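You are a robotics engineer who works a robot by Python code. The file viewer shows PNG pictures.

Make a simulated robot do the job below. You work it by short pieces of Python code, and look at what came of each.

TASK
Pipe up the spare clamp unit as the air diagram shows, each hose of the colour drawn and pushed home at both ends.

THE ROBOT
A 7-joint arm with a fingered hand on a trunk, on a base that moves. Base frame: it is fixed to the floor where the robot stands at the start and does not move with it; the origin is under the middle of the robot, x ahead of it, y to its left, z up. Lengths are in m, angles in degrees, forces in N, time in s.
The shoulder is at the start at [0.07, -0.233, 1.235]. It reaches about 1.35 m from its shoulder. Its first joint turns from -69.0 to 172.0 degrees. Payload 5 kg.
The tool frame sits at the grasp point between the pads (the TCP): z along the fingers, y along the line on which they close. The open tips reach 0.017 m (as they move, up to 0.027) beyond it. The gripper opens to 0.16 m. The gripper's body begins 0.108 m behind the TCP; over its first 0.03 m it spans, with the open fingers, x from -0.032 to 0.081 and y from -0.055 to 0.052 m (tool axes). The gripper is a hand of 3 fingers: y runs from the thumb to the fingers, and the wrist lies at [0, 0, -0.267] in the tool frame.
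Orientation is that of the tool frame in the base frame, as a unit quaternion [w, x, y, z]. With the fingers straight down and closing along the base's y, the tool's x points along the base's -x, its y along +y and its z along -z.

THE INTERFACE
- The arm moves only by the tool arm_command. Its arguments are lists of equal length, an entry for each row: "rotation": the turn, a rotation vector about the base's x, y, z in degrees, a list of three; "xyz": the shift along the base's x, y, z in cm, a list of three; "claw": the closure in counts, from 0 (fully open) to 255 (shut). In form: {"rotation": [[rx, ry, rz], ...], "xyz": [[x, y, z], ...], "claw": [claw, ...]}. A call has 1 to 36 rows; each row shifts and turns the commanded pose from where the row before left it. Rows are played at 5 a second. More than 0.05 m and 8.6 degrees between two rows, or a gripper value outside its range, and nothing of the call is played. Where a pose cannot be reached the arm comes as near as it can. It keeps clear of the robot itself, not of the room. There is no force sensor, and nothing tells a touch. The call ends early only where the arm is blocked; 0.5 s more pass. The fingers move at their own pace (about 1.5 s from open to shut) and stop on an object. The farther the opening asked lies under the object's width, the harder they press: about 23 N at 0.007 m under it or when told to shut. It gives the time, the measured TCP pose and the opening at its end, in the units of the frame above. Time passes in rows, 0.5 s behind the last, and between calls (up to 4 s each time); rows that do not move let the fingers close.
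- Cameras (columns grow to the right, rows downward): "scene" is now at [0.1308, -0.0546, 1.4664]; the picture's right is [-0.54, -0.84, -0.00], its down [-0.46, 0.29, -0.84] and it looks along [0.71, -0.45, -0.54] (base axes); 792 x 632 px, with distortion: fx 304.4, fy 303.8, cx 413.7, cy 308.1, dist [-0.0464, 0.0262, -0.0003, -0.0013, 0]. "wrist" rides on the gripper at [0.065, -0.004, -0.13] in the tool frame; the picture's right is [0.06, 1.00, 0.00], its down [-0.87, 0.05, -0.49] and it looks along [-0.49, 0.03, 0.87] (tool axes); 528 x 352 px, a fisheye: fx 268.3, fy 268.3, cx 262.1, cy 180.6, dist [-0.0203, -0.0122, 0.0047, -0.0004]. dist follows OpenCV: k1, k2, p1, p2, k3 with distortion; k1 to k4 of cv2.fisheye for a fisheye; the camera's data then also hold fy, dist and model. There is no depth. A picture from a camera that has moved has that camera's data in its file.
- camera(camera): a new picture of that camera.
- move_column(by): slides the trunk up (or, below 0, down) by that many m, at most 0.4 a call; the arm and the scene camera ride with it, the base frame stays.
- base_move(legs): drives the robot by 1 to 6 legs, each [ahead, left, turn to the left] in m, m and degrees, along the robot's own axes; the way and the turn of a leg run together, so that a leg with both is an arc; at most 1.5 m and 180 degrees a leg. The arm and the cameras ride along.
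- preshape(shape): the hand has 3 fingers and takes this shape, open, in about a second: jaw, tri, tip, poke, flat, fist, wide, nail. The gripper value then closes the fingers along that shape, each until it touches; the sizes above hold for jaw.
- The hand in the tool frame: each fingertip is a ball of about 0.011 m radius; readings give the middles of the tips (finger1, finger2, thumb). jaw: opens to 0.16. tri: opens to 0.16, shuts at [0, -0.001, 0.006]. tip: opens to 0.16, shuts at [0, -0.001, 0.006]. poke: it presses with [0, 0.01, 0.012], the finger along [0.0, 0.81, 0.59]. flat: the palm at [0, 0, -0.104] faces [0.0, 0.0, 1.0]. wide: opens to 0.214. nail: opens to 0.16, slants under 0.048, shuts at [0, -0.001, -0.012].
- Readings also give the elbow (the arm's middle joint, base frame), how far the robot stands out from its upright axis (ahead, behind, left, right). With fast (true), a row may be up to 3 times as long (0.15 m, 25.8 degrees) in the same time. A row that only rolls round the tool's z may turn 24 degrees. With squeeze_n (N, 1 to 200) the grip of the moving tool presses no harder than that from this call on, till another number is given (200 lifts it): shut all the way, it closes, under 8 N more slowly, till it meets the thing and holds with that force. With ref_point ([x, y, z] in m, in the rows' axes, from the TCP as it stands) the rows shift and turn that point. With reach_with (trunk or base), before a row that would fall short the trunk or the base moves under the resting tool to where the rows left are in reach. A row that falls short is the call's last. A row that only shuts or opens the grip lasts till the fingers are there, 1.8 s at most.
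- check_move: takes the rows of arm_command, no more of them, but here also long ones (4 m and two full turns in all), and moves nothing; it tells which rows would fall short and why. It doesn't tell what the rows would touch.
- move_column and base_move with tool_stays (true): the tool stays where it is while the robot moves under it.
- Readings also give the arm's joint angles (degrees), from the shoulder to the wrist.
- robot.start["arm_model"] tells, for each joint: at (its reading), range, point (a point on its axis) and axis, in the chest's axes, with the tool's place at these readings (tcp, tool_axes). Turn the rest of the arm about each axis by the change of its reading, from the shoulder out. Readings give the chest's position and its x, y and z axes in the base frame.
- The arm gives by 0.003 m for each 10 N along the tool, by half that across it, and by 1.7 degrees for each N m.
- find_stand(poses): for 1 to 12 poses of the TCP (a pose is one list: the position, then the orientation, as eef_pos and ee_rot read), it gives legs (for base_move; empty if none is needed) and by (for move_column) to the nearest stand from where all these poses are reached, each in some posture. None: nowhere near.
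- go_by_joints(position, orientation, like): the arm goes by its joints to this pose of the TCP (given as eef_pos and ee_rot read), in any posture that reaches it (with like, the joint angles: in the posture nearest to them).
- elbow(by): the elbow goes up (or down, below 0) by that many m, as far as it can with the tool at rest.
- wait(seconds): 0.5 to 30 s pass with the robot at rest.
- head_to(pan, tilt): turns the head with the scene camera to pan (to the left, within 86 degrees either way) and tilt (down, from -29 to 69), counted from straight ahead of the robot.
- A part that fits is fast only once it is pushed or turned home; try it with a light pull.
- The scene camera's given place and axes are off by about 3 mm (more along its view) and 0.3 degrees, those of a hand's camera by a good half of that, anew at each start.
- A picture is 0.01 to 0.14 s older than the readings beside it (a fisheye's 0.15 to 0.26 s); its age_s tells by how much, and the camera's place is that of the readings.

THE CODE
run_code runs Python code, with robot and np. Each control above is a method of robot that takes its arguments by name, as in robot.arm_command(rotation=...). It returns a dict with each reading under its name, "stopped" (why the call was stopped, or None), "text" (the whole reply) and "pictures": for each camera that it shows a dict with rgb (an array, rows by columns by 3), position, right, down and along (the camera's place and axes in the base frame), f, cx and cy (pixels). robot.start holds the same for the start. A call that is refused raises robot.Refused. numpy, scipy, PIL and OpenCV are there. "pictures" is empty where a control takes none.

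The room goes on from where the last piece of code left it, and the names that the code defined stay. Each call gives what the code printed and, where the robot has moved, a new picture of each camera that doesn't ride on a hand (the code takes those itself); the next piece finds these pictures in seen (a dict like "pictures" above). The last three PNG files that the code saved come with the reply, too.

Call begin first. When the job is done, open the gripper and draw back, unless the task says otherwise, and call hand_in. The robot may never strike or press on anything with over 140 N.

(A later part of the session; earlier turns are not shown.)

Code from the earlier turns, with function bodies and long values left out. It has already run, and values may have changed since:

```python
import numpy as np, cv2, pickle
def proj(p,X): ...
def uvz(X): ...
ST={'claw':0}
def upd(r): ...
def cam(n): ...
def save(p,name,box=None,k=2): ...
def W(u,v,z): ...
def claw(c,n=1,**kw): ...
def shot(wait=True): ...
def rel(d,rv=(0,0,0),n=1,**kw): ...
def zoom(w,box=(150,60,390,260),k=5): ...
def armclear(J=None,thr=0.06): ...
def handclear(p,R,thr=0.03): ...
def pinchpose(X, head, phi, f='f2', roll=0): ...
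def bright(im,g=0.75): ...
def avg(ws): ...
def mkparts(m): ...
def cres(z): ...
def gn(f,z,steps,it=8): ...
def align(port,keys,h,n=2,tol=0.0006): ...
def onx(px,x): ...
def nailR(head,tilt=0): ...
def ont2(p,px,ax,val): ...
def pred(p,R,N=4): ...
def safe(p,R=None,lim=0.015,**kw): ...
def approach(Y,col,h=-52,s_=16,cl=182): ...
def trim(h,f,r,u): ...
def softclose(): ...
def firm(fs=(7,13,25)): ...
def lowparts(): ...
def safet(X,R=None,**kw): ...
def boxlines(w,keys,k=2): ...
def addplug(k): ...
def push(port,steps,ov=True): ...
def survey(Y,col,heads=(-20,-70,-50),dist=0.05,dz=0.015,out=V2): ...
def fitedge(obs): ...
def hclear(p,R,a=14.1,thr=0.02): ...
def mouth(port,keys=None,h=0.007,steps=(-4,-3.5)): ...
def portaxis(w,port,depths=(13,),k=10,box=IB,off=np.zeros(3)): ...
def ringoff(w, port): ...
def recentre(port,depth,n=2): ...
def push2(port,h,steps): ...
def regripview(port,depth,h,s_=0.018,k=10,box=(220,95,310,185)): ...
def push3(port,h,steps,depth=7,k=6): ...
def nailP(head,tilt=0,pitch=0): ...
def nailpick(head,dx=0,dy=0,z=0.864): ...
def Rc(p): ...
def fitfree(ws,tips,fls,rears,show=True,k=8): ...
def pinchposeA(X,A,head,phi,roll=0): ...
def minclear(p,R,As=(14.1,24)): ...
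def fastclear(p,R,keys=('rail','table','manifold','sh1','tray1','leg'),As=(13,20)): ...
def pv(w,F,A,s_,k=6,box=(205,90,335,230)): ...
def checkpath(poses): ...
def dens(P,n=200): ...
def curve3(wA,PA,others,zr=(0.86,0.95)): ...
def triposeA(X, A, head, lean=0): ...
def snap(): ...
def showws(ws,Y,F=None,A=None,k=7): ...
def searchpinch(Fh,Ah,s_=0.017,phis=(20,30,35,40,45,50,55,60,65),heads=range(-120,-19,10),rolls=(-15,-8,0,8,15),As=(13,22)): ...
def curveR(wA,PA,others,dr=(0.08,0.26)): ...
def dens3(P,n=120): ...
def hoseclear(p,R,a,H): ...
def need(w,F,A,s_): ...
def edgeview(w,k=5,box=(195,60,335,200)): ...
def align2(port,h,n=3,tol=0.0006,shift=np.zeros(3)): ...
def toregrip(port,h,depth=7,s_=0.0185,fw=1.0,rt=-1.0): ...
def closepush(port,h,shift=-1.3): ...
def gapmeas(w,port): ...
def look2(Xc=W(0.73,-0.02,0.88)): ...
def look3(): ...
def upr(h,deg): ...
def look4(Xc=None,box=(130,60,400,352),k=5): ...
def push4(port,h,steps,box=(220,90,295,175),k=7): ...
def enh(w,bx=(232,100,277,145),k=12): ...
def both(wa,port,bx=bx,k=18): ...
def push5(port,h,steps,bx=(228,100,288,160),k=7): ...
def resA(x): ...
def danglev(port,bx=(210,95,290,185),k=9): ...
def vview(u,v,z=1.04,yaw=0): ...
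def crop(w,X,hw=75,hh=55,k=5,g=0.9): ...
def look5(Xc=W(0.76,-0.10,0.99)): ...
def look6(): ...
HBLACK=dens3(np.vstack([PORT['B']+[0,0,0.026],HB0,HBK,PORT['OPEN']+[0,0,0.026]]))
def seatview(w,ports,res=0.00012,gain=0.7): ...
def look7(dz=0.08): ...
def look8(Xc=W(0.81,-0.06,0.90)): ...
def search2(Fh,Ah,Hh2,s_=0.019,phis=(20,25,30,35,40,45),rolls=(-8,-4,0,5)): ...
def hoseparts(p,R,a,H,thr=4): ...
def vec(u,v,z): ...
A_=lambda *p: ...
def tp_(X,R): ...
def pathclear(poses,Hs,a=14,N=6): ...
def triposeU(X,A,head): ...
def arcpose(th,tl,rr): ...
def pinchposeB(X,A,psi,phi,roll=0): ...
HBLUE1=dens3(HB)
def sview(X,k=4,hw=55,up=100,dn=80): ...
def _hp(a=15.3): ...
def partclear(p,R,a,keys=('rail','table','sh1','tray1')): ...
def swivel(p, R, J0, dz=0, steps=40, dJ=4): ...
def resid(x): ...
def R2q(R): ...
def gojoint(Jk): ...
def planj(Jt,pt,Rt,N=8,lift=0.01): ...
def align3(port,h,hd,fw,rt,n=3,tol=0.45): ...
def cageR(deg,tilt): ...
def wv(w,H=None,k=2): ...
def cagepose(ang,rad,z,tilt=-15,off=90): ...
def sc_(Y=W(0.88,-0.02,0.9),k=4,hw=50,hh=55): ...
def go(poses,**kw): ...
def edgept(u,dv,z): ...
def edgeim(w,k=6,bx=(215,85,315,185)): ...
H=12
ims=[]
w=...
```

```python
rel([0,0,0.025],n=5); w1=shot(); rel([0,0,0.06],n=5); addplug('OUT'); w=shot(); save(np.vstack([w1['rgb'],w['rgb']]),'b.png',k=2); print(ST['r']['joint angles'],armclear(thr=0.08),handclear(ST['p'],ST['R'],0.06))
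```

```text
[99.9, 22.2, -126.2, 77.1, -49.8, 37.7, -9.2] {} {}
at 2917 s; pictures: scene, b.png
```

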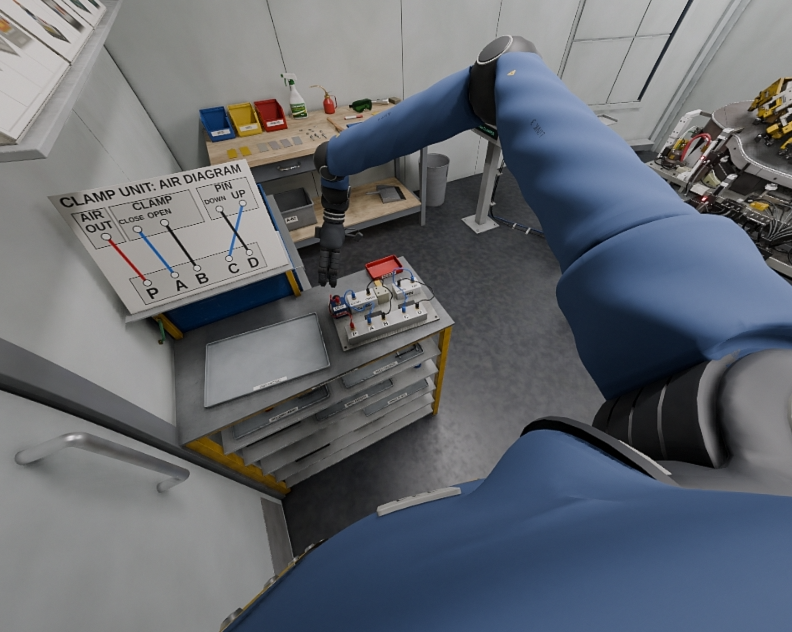

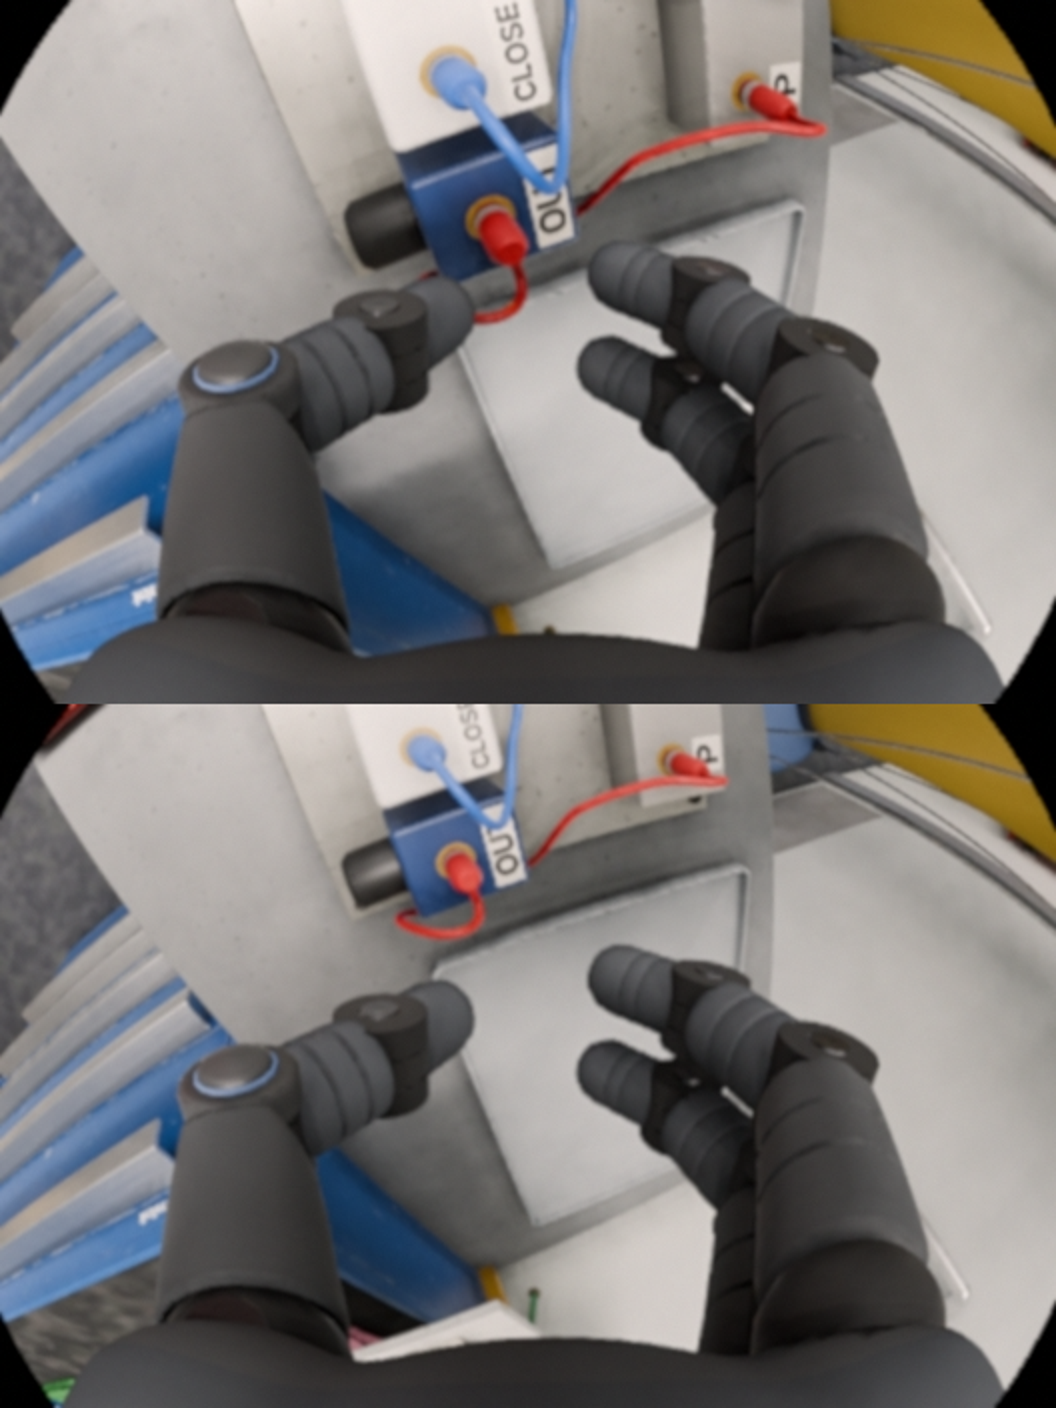

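```python
poses=[pinchpose(W(0.82,-0.10,1.08),-10,28,'f1'),pinchpose(W(0.78,0.0,1.03),-45,42,'f1'),pinchpose(W(0.775,0.0,0.945),-62,60,'f1')]
print(checkpath(poses),pathclear(poses,[HBLUE1,HBLACK],a=32),[handclear(p_,R_,0.04) for p_,R_ in poses])
go(poses[:2],step=0.025,astep=6); claw(110); go(poses[2:],step=0.02,astep=6)
wA=avg([shot() for i in range(4)]); save(wA['rgb'].astype(np.uint8),'b.png',k=2); save(seatview(wA,['P','A','B','OUT','CLOSE','OPEN']),'a.png',k=1)
```

```text
every row is in reach [(np.float64(52.1), 'tnail'), (np.float64(54.7), 'tnail'), (np.float64(39.2), 'tnail')] [{}, {}, {}]
at [ 0.7304 -0.3993  1.0875] err mm [ 2.5 -1.3 -0.5] deg 0.2 w 0.0292 J [102.2, 45.2, -118.1, 111.7, -41.9, 8.5, 15.9]
at [ 0.7223 -0.2875  1.0393] err mm [-1.4  1.   0.7] deg 0.3 w 0.0292 J [86.9, 62.4, -118.0, 132.0, -21.2, -29.0, 29.1]
claw 110 w 0.0903 [[0.0155, 0.056, 0.0072], [-0.0145, 0.056, 0.0065], [-0.0005, -0.0568, 0.0058]]
at [ 0.7178 -0.2851  0.9543] err mm [-0.2 -1.8  0.6] deg 0.5 w 0.0904 J [60.6, 60.4, -119.0, 127.9, 32.8, -38.5, -4.2]
at 2926 s; pictures: scene, b.png, a.png
```

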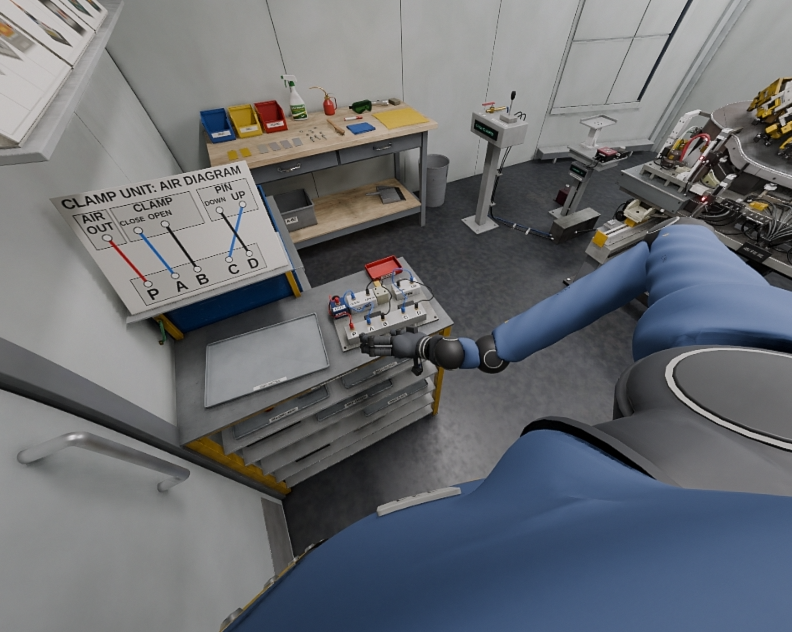

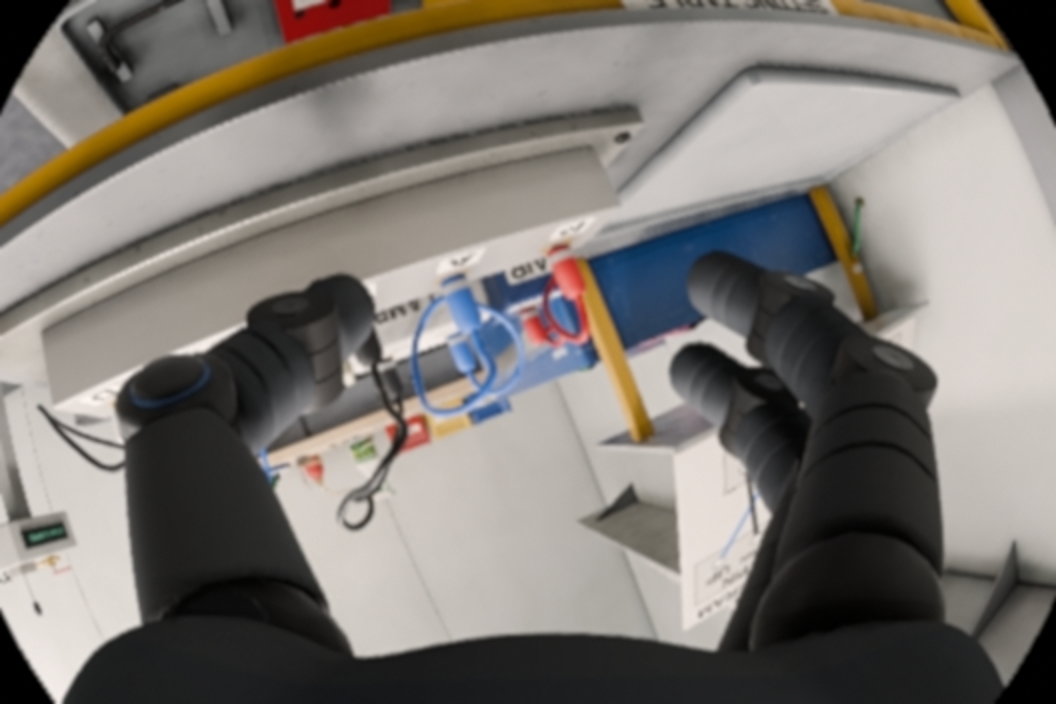

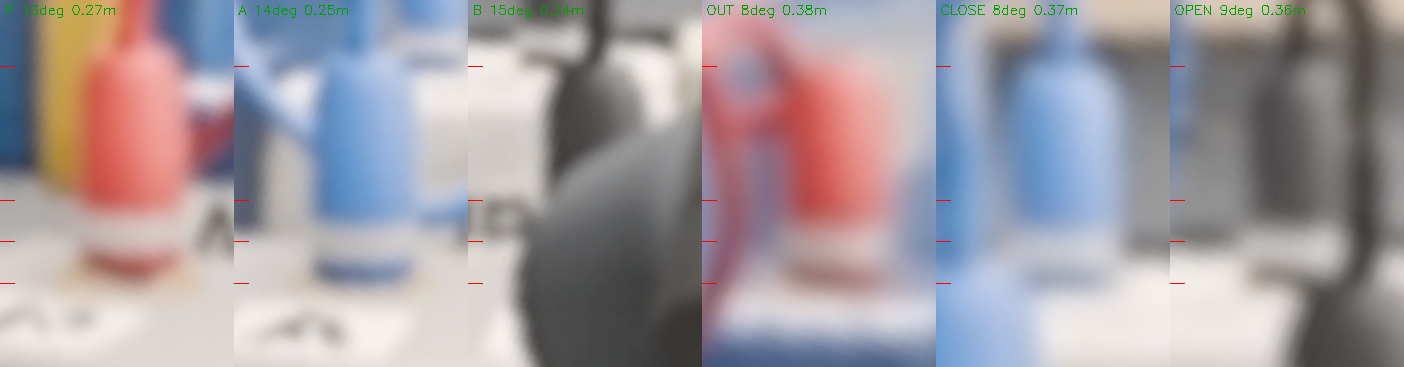

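```python
ims=[]
for u in (0.70,0.625):
    ps=pinchpose(W(u,0.0,0.945),-66,60,'f1'); print(handclear(*ps,0.04)); go([ps],step=0.02,astep=4)
    wB=avg([shot() for i in range(4)]); ims.append(seatview(wB,['B','C','D','OPEN','DOWN','UP']))
save(np.vstack(ims),'a.png',k=1); save(np.rot90(wB['rgb'].astype(np.uint8),2).copy(),'b.png',k=2)
```

```text
{}
at [ 0.6505 -0.2529  0.9526] err mm [ 2.2  2.7 -1.1] deg 0.2 w 0.0904 J [60.9, 67.1, -120.3, 128.3, 34.1, -35.2, -3.3]
{}
at [ 0.5788 -0.2284  0.953 ] err mm [ 0.3 -0.3 -0.7] deg 0.5 w 0.0904 J [62.2, 74.3, -120.3, 126.2, 29.7, -27.6, 0.0]
at 2933 s; pictures: scene, a.png, b.png
```

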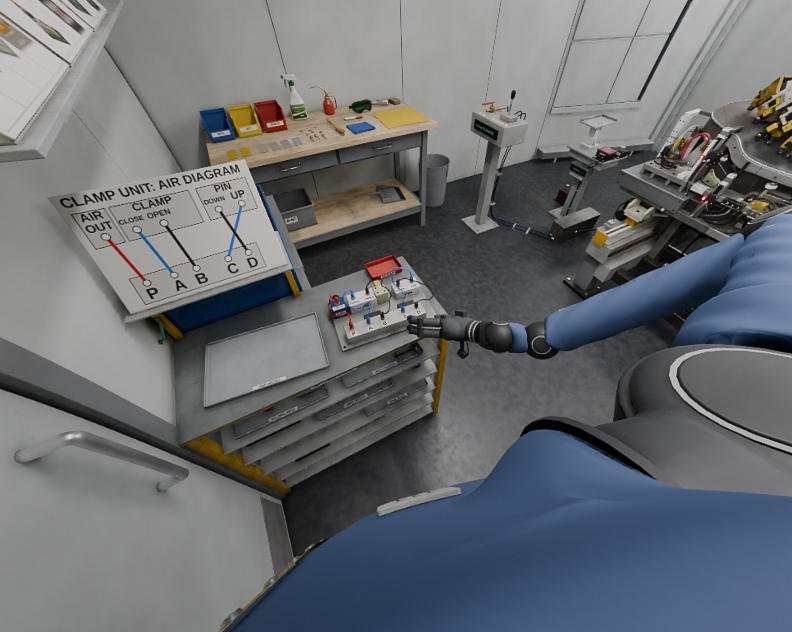

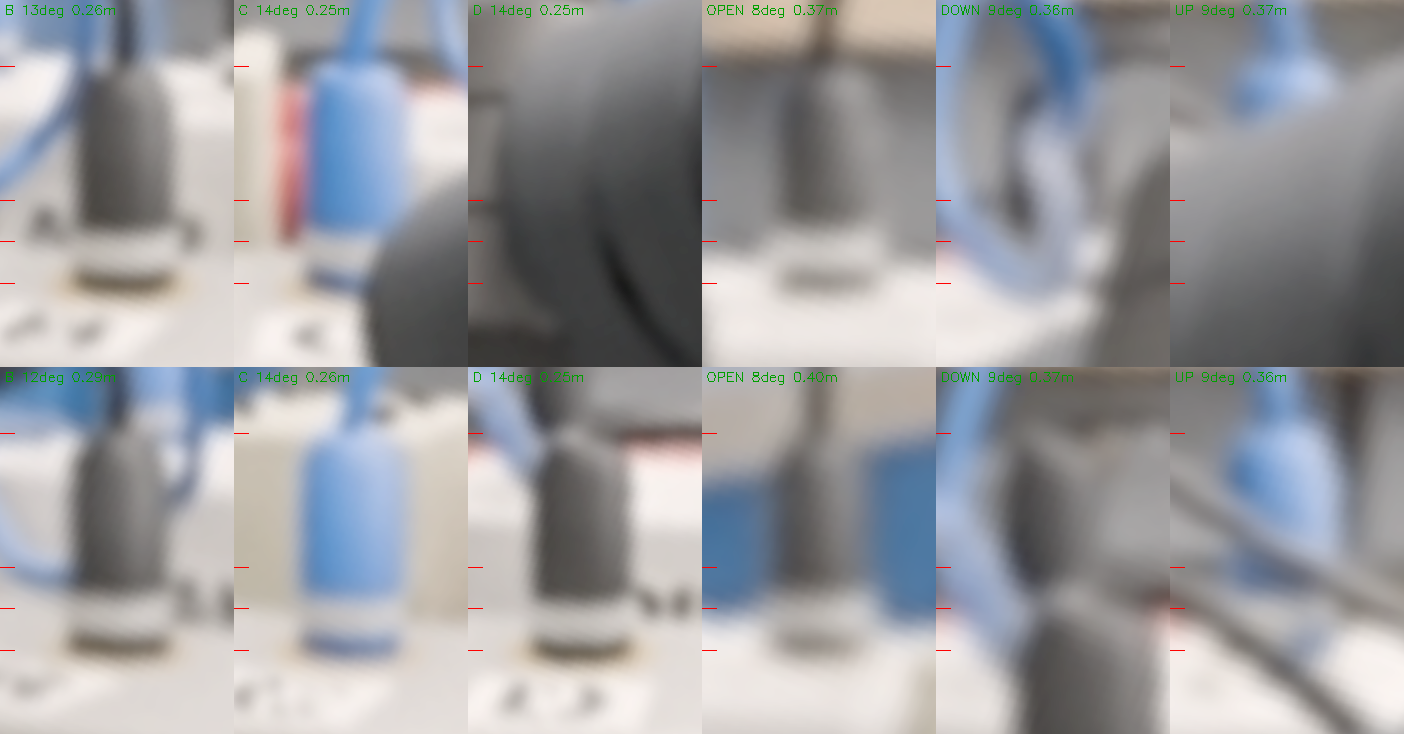

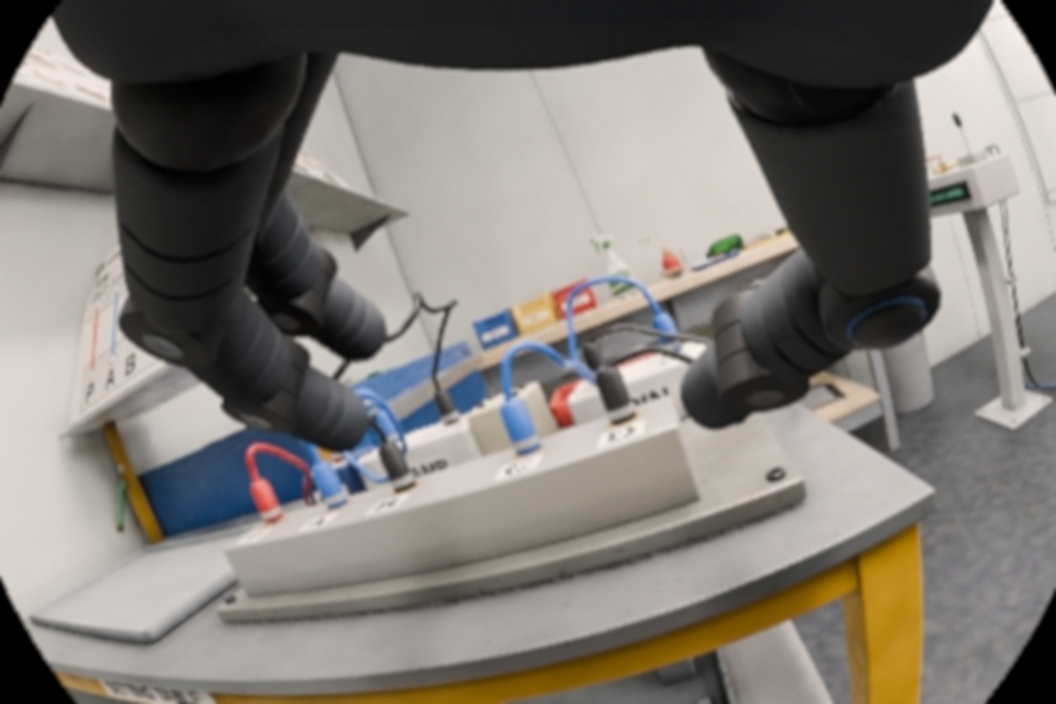

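```python
ps=pinchpose(W(0.64,-0.005,1.01),-70,50,'f1'); go([ps],step=0.02,astep=4)
wB=avg([shot() for i in range(4)]); a=seatview(wB,['C','D','DOWN','UP'])
ps=pinchpose(W(0.72,-0.10,1.10),-62,25,'f1'); print(pathclear([ps],[HBLACK,HBLUE1],a=32)); go([ps],step=0.02,astep=5)
wC=avg([shot() for i in range(4)]); b=seatview(wC,['C','D','DOWN','UP'])
save(np.vstack([a,b]),'a.png',k=1); save(np.rot90(wC['rgb'].astype(np.uint8),2).copy(),'b.png',k=3)
s=cam('scene'); save(bright(zoom(s,(45,150,305,315),5),1.0),'c.png',k=1)
```

```text
at [ 0.5906 -0.2387  1.0189] err mm [-0.1  0.9  0.1] deg 0.3 w 0.0903 J [73.6, 76.5, -115.6, 133.9, 1.8, -40.4, 19.8]
[(np.float64(63.0), 'f1nail')]
at [ 0.6325 -0.3616  1.1106] err mm [ 1.7 -0.3  2.8] deg 0.6 w 0.0903 J [100.3, 53.8, -109.3, 122.4, -57.5, -15.7, 65.5]
at 2940 s; pictures: scene, a.png, b.png, c.png
```

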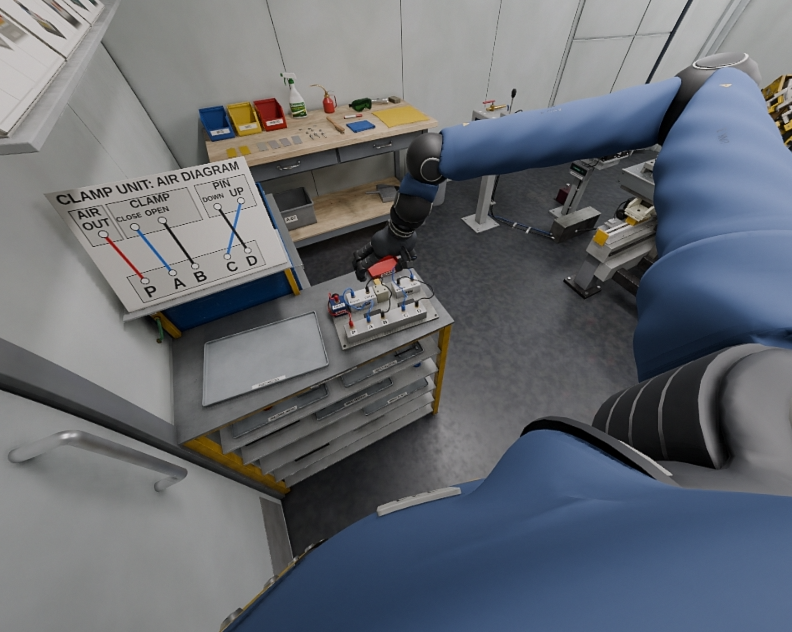

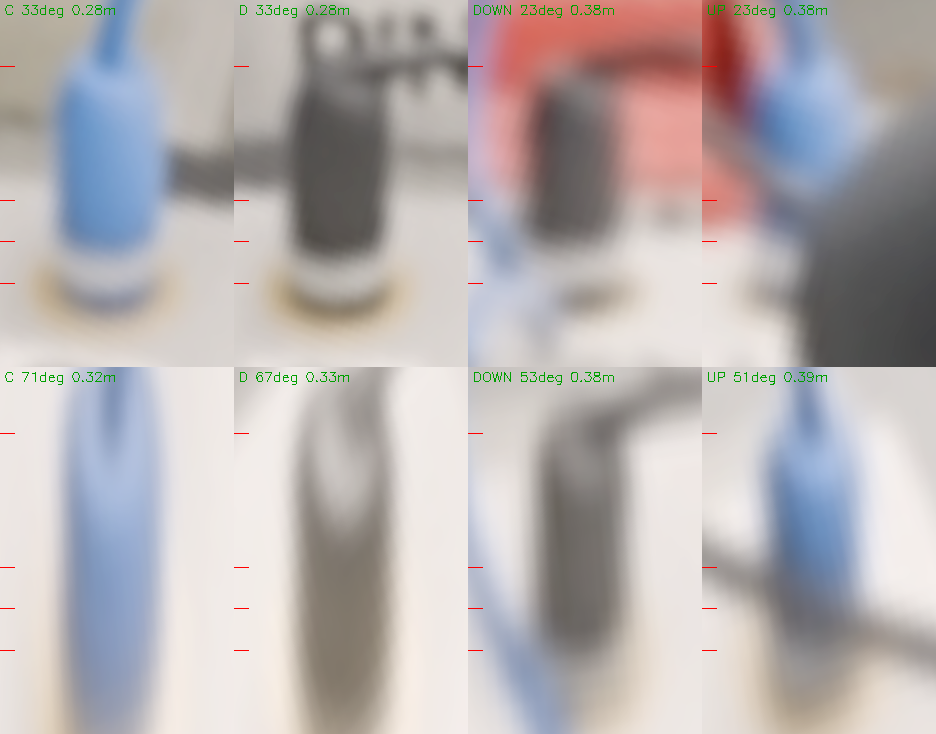

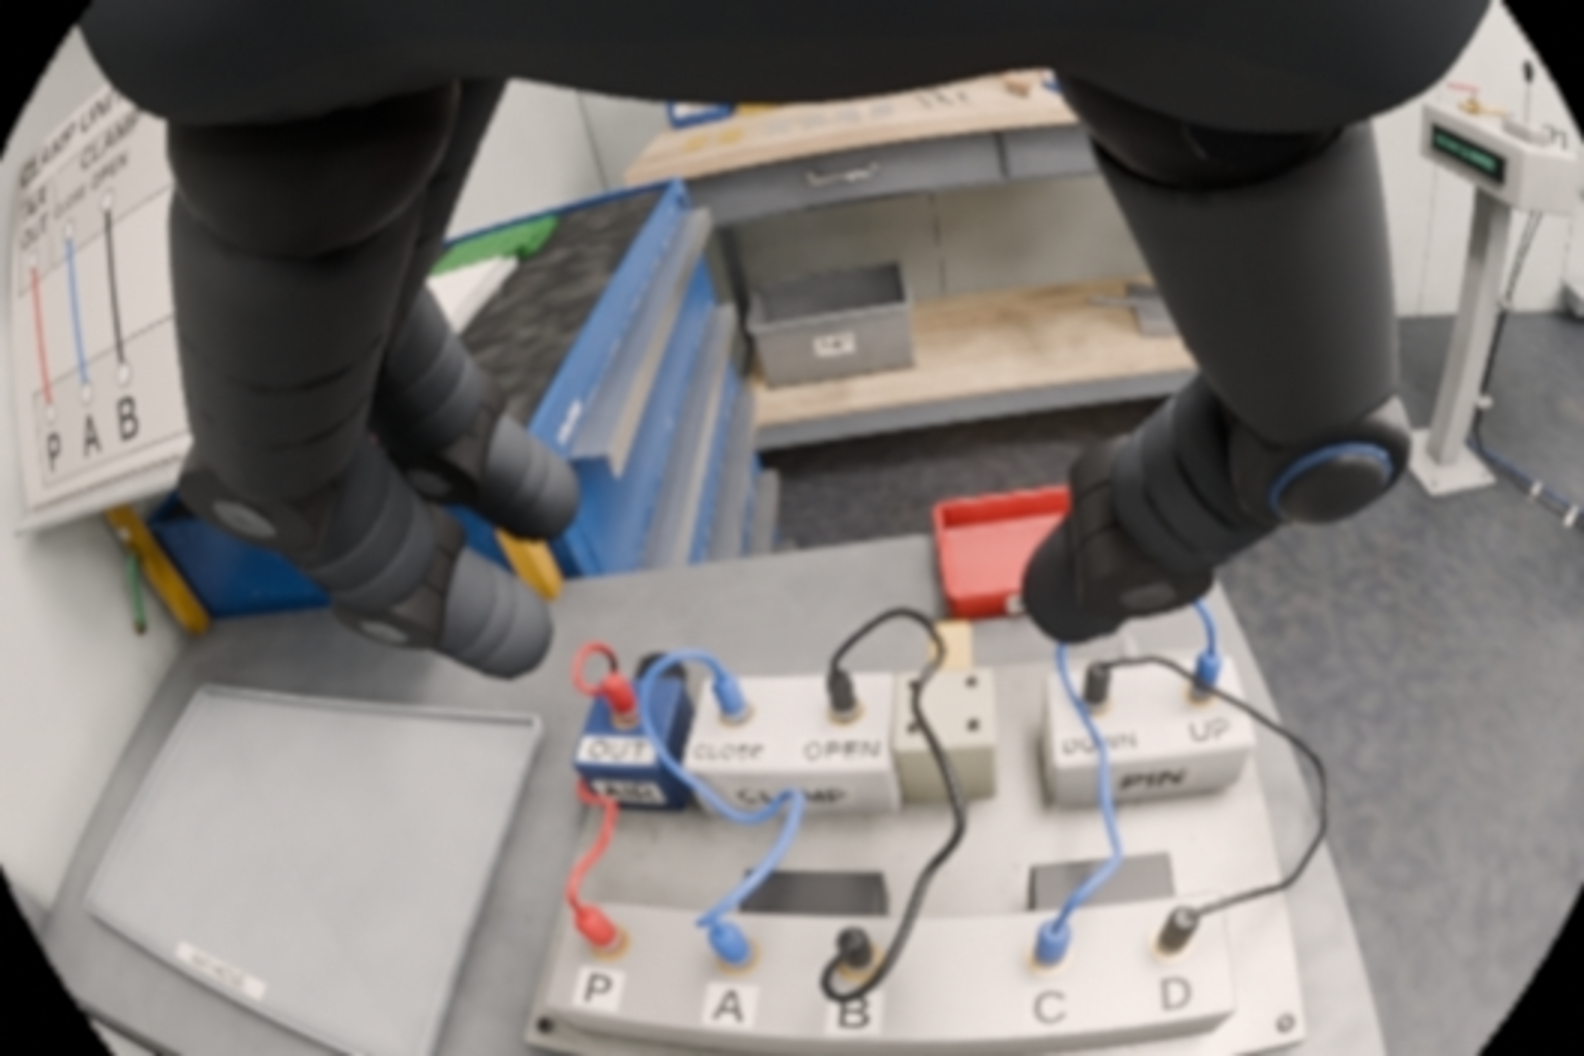

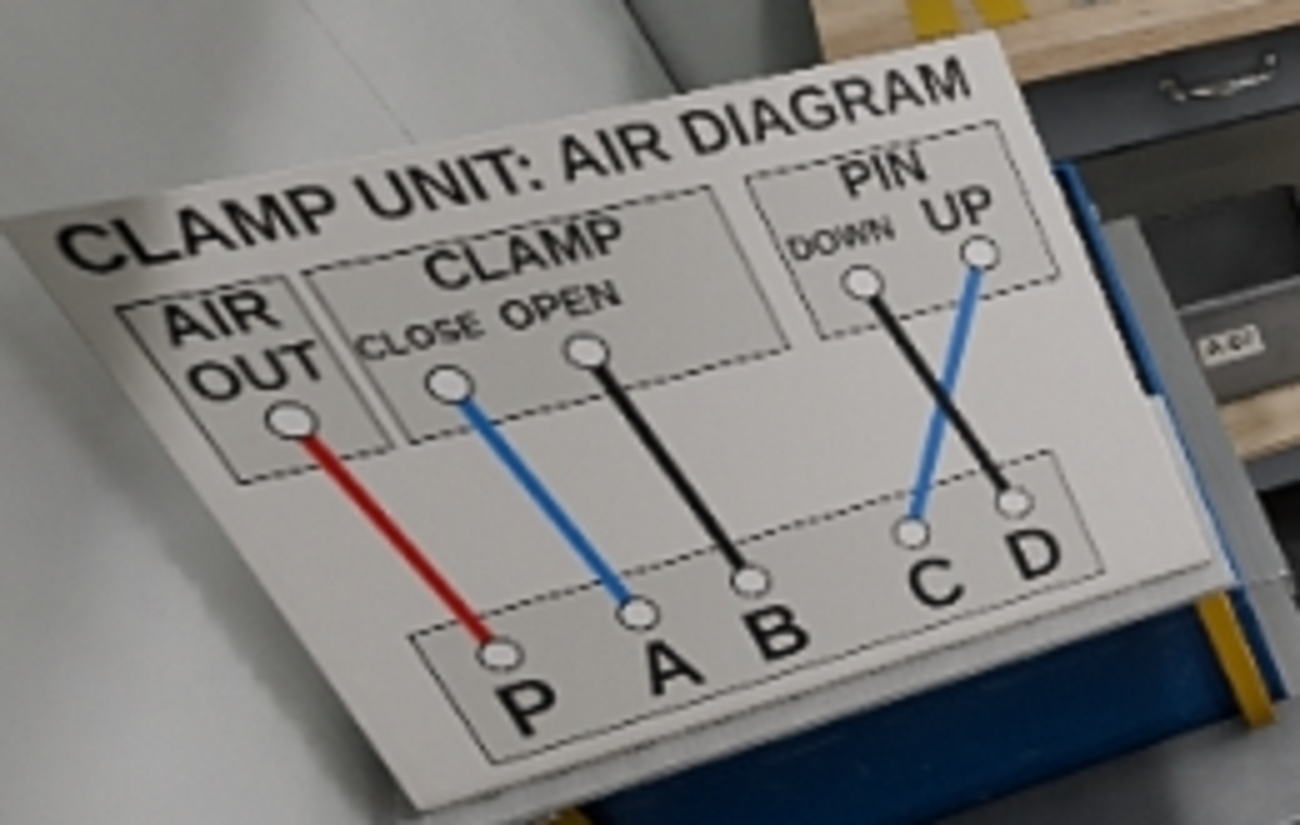

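```python
ps=pinchpose(W(0.66,0.06,1.10),-50,35,'f1'); go([ps],step=0.025,astep=5); claw(0,n=2)
ps=pinchpose(W(0.56,0.14,1.10),-40,35,'f1'); go([ps],step=0.025,astep=5)
upd(robot.wait(seconds=5))
s=cam('scene'); s0=robot.start['pictures']['scene']
us=np.arange(1.42,0.45,-0.001); vs=np.arange(-0.45,0.12,0.001); Ug,Vg=np.meshgrid(us,vs)
P_=W(0,0,0)+Ug.reshape(-1,1)*(W(1,0,0)-W(0,0,0))+Vg.reshape(-1,1)*(W(0,1,0)-W(0,0,0))+np.array([0,0,0.868])
ims=[]
for p in (s0,s):
    q=proj(p,P_).reshape(*Ug.shape,2).astype(np.float32); ims.append(cv2.remap(p['rgb'],q[...,0],q[...,1],cv2.INTER_CUBIC))
save(np.vstack(ims),'a.png',k=1); save(sc_(W(0.73,-0.15,0.92),k=9,hw=70,hh=55),'b.png',k=1); print(ST['r']['gripper_width'],uvz(ST['p']))
```

```text
at [ 0.6305 -0.1911  1.1087] err mm [-3.6 -1.6  0.3] deg 0.5 w 0.0903 J [102.2, 78.0, -116.8, 140.8, -43.5, -20.0, 40.5]
claw 0 w 0.1592 [[0.0144, 0.0901, 0.0064], [-0.0152, 0.0899, 0.0069], [-0.0007, -0.0921, 0.0052]]
at [ 0.5712 -0.0771  1.1075] err mm [ 0.2  1.6 -0.9] deg 0.2 w 0.1592 J [108.4, 97.9, -121.0, 140.6, -49.4, -4.9, 16.4]
0.1592 [0.5593 0.1376 1.1076]
at 2950 s; pictures: scene, a.png, b.png
```

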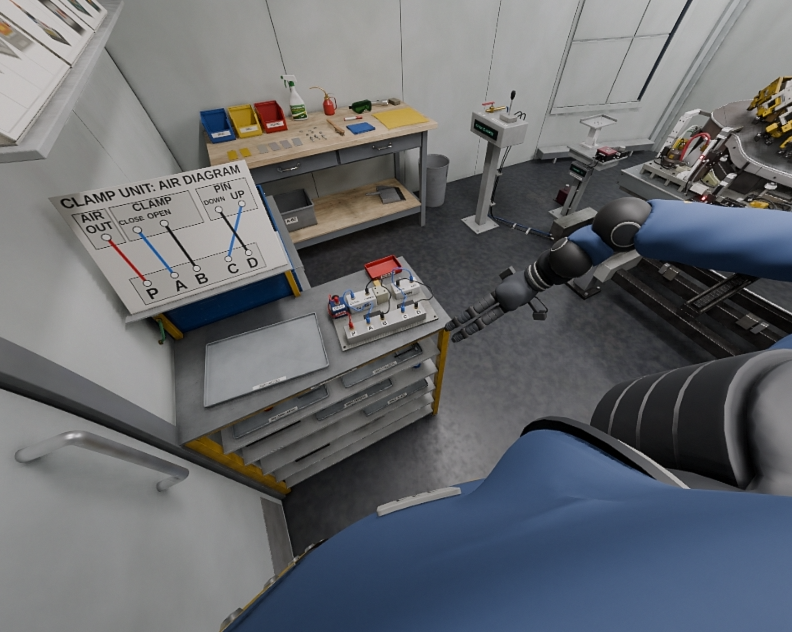

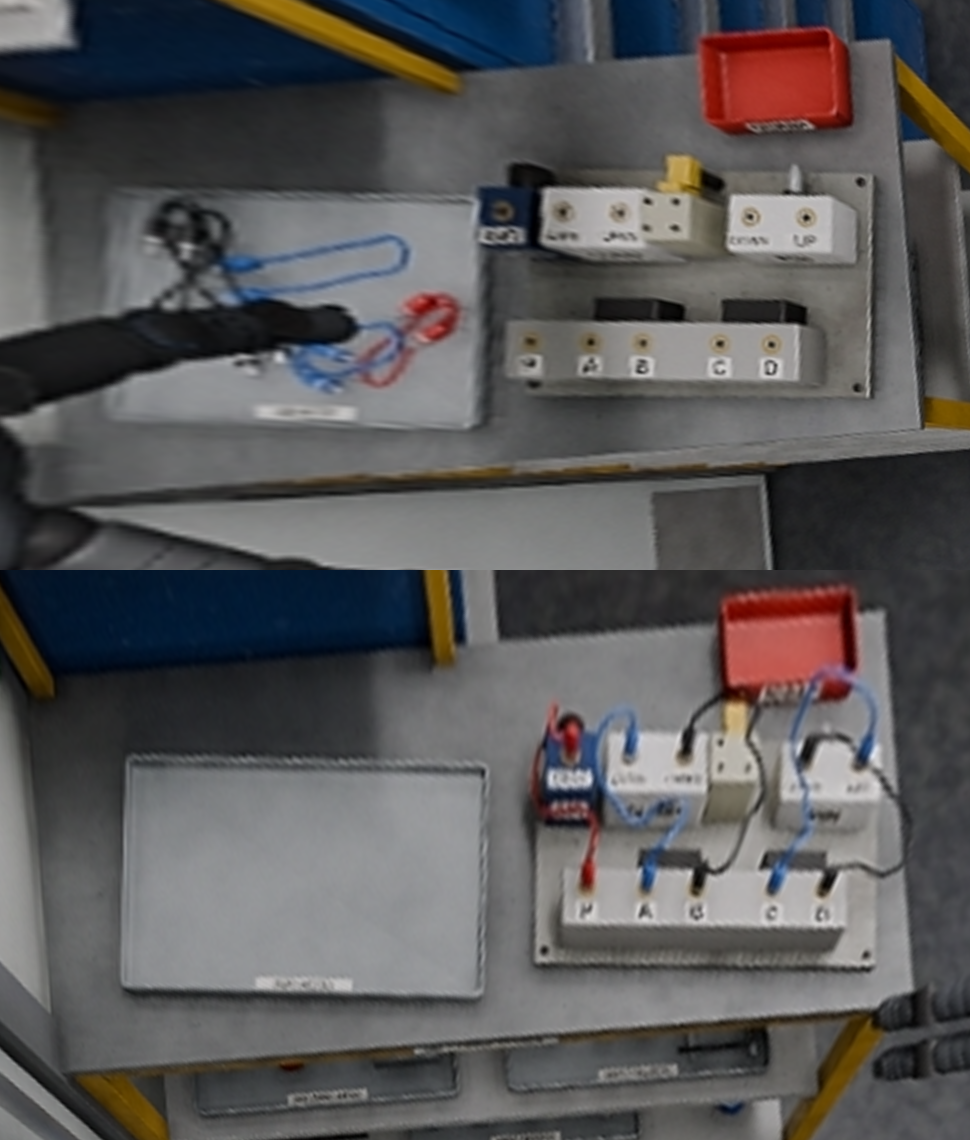

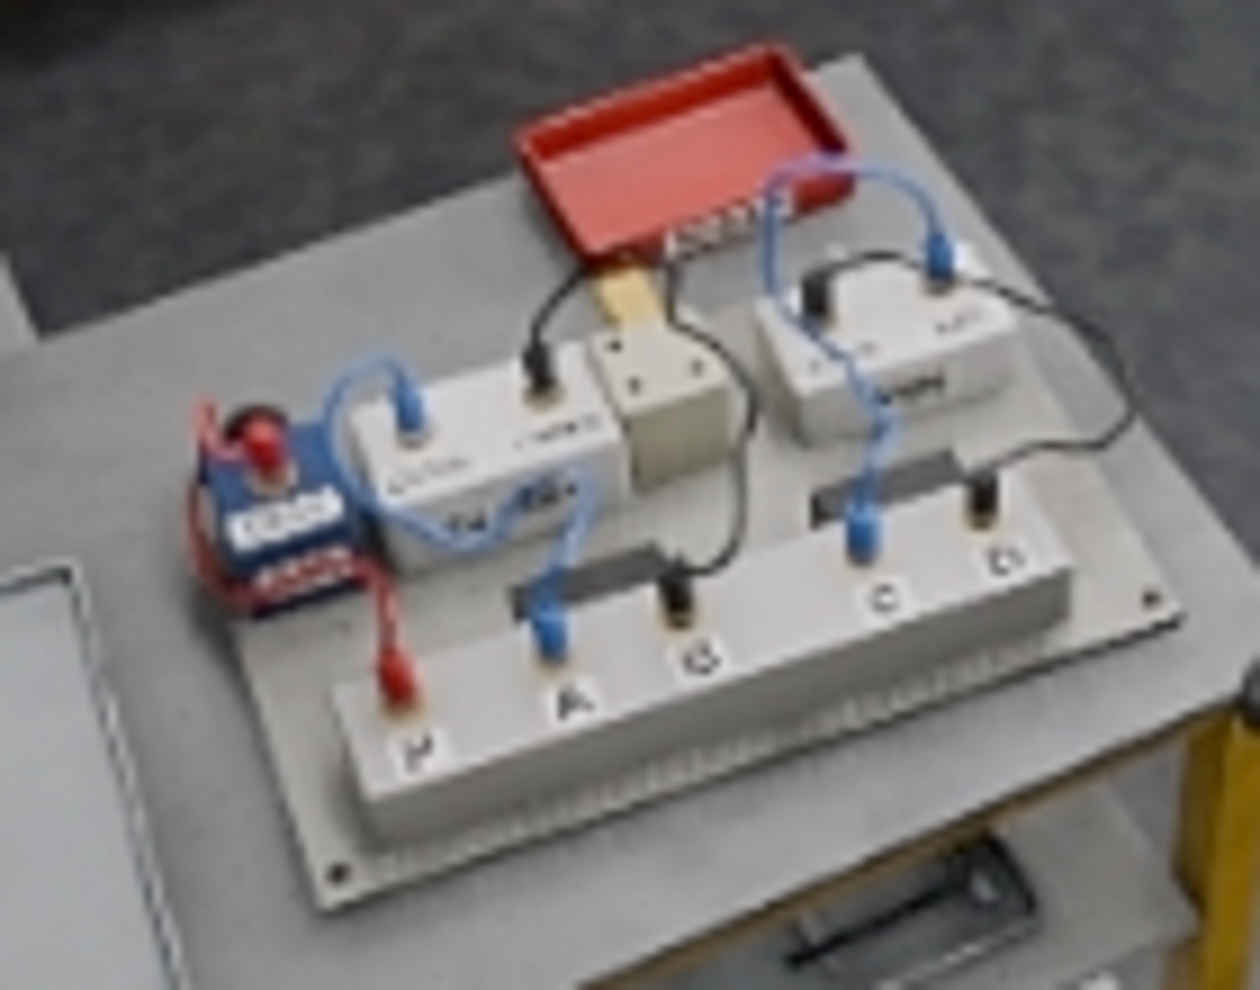

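Request:
hand_in()

```text
Handed in.
```

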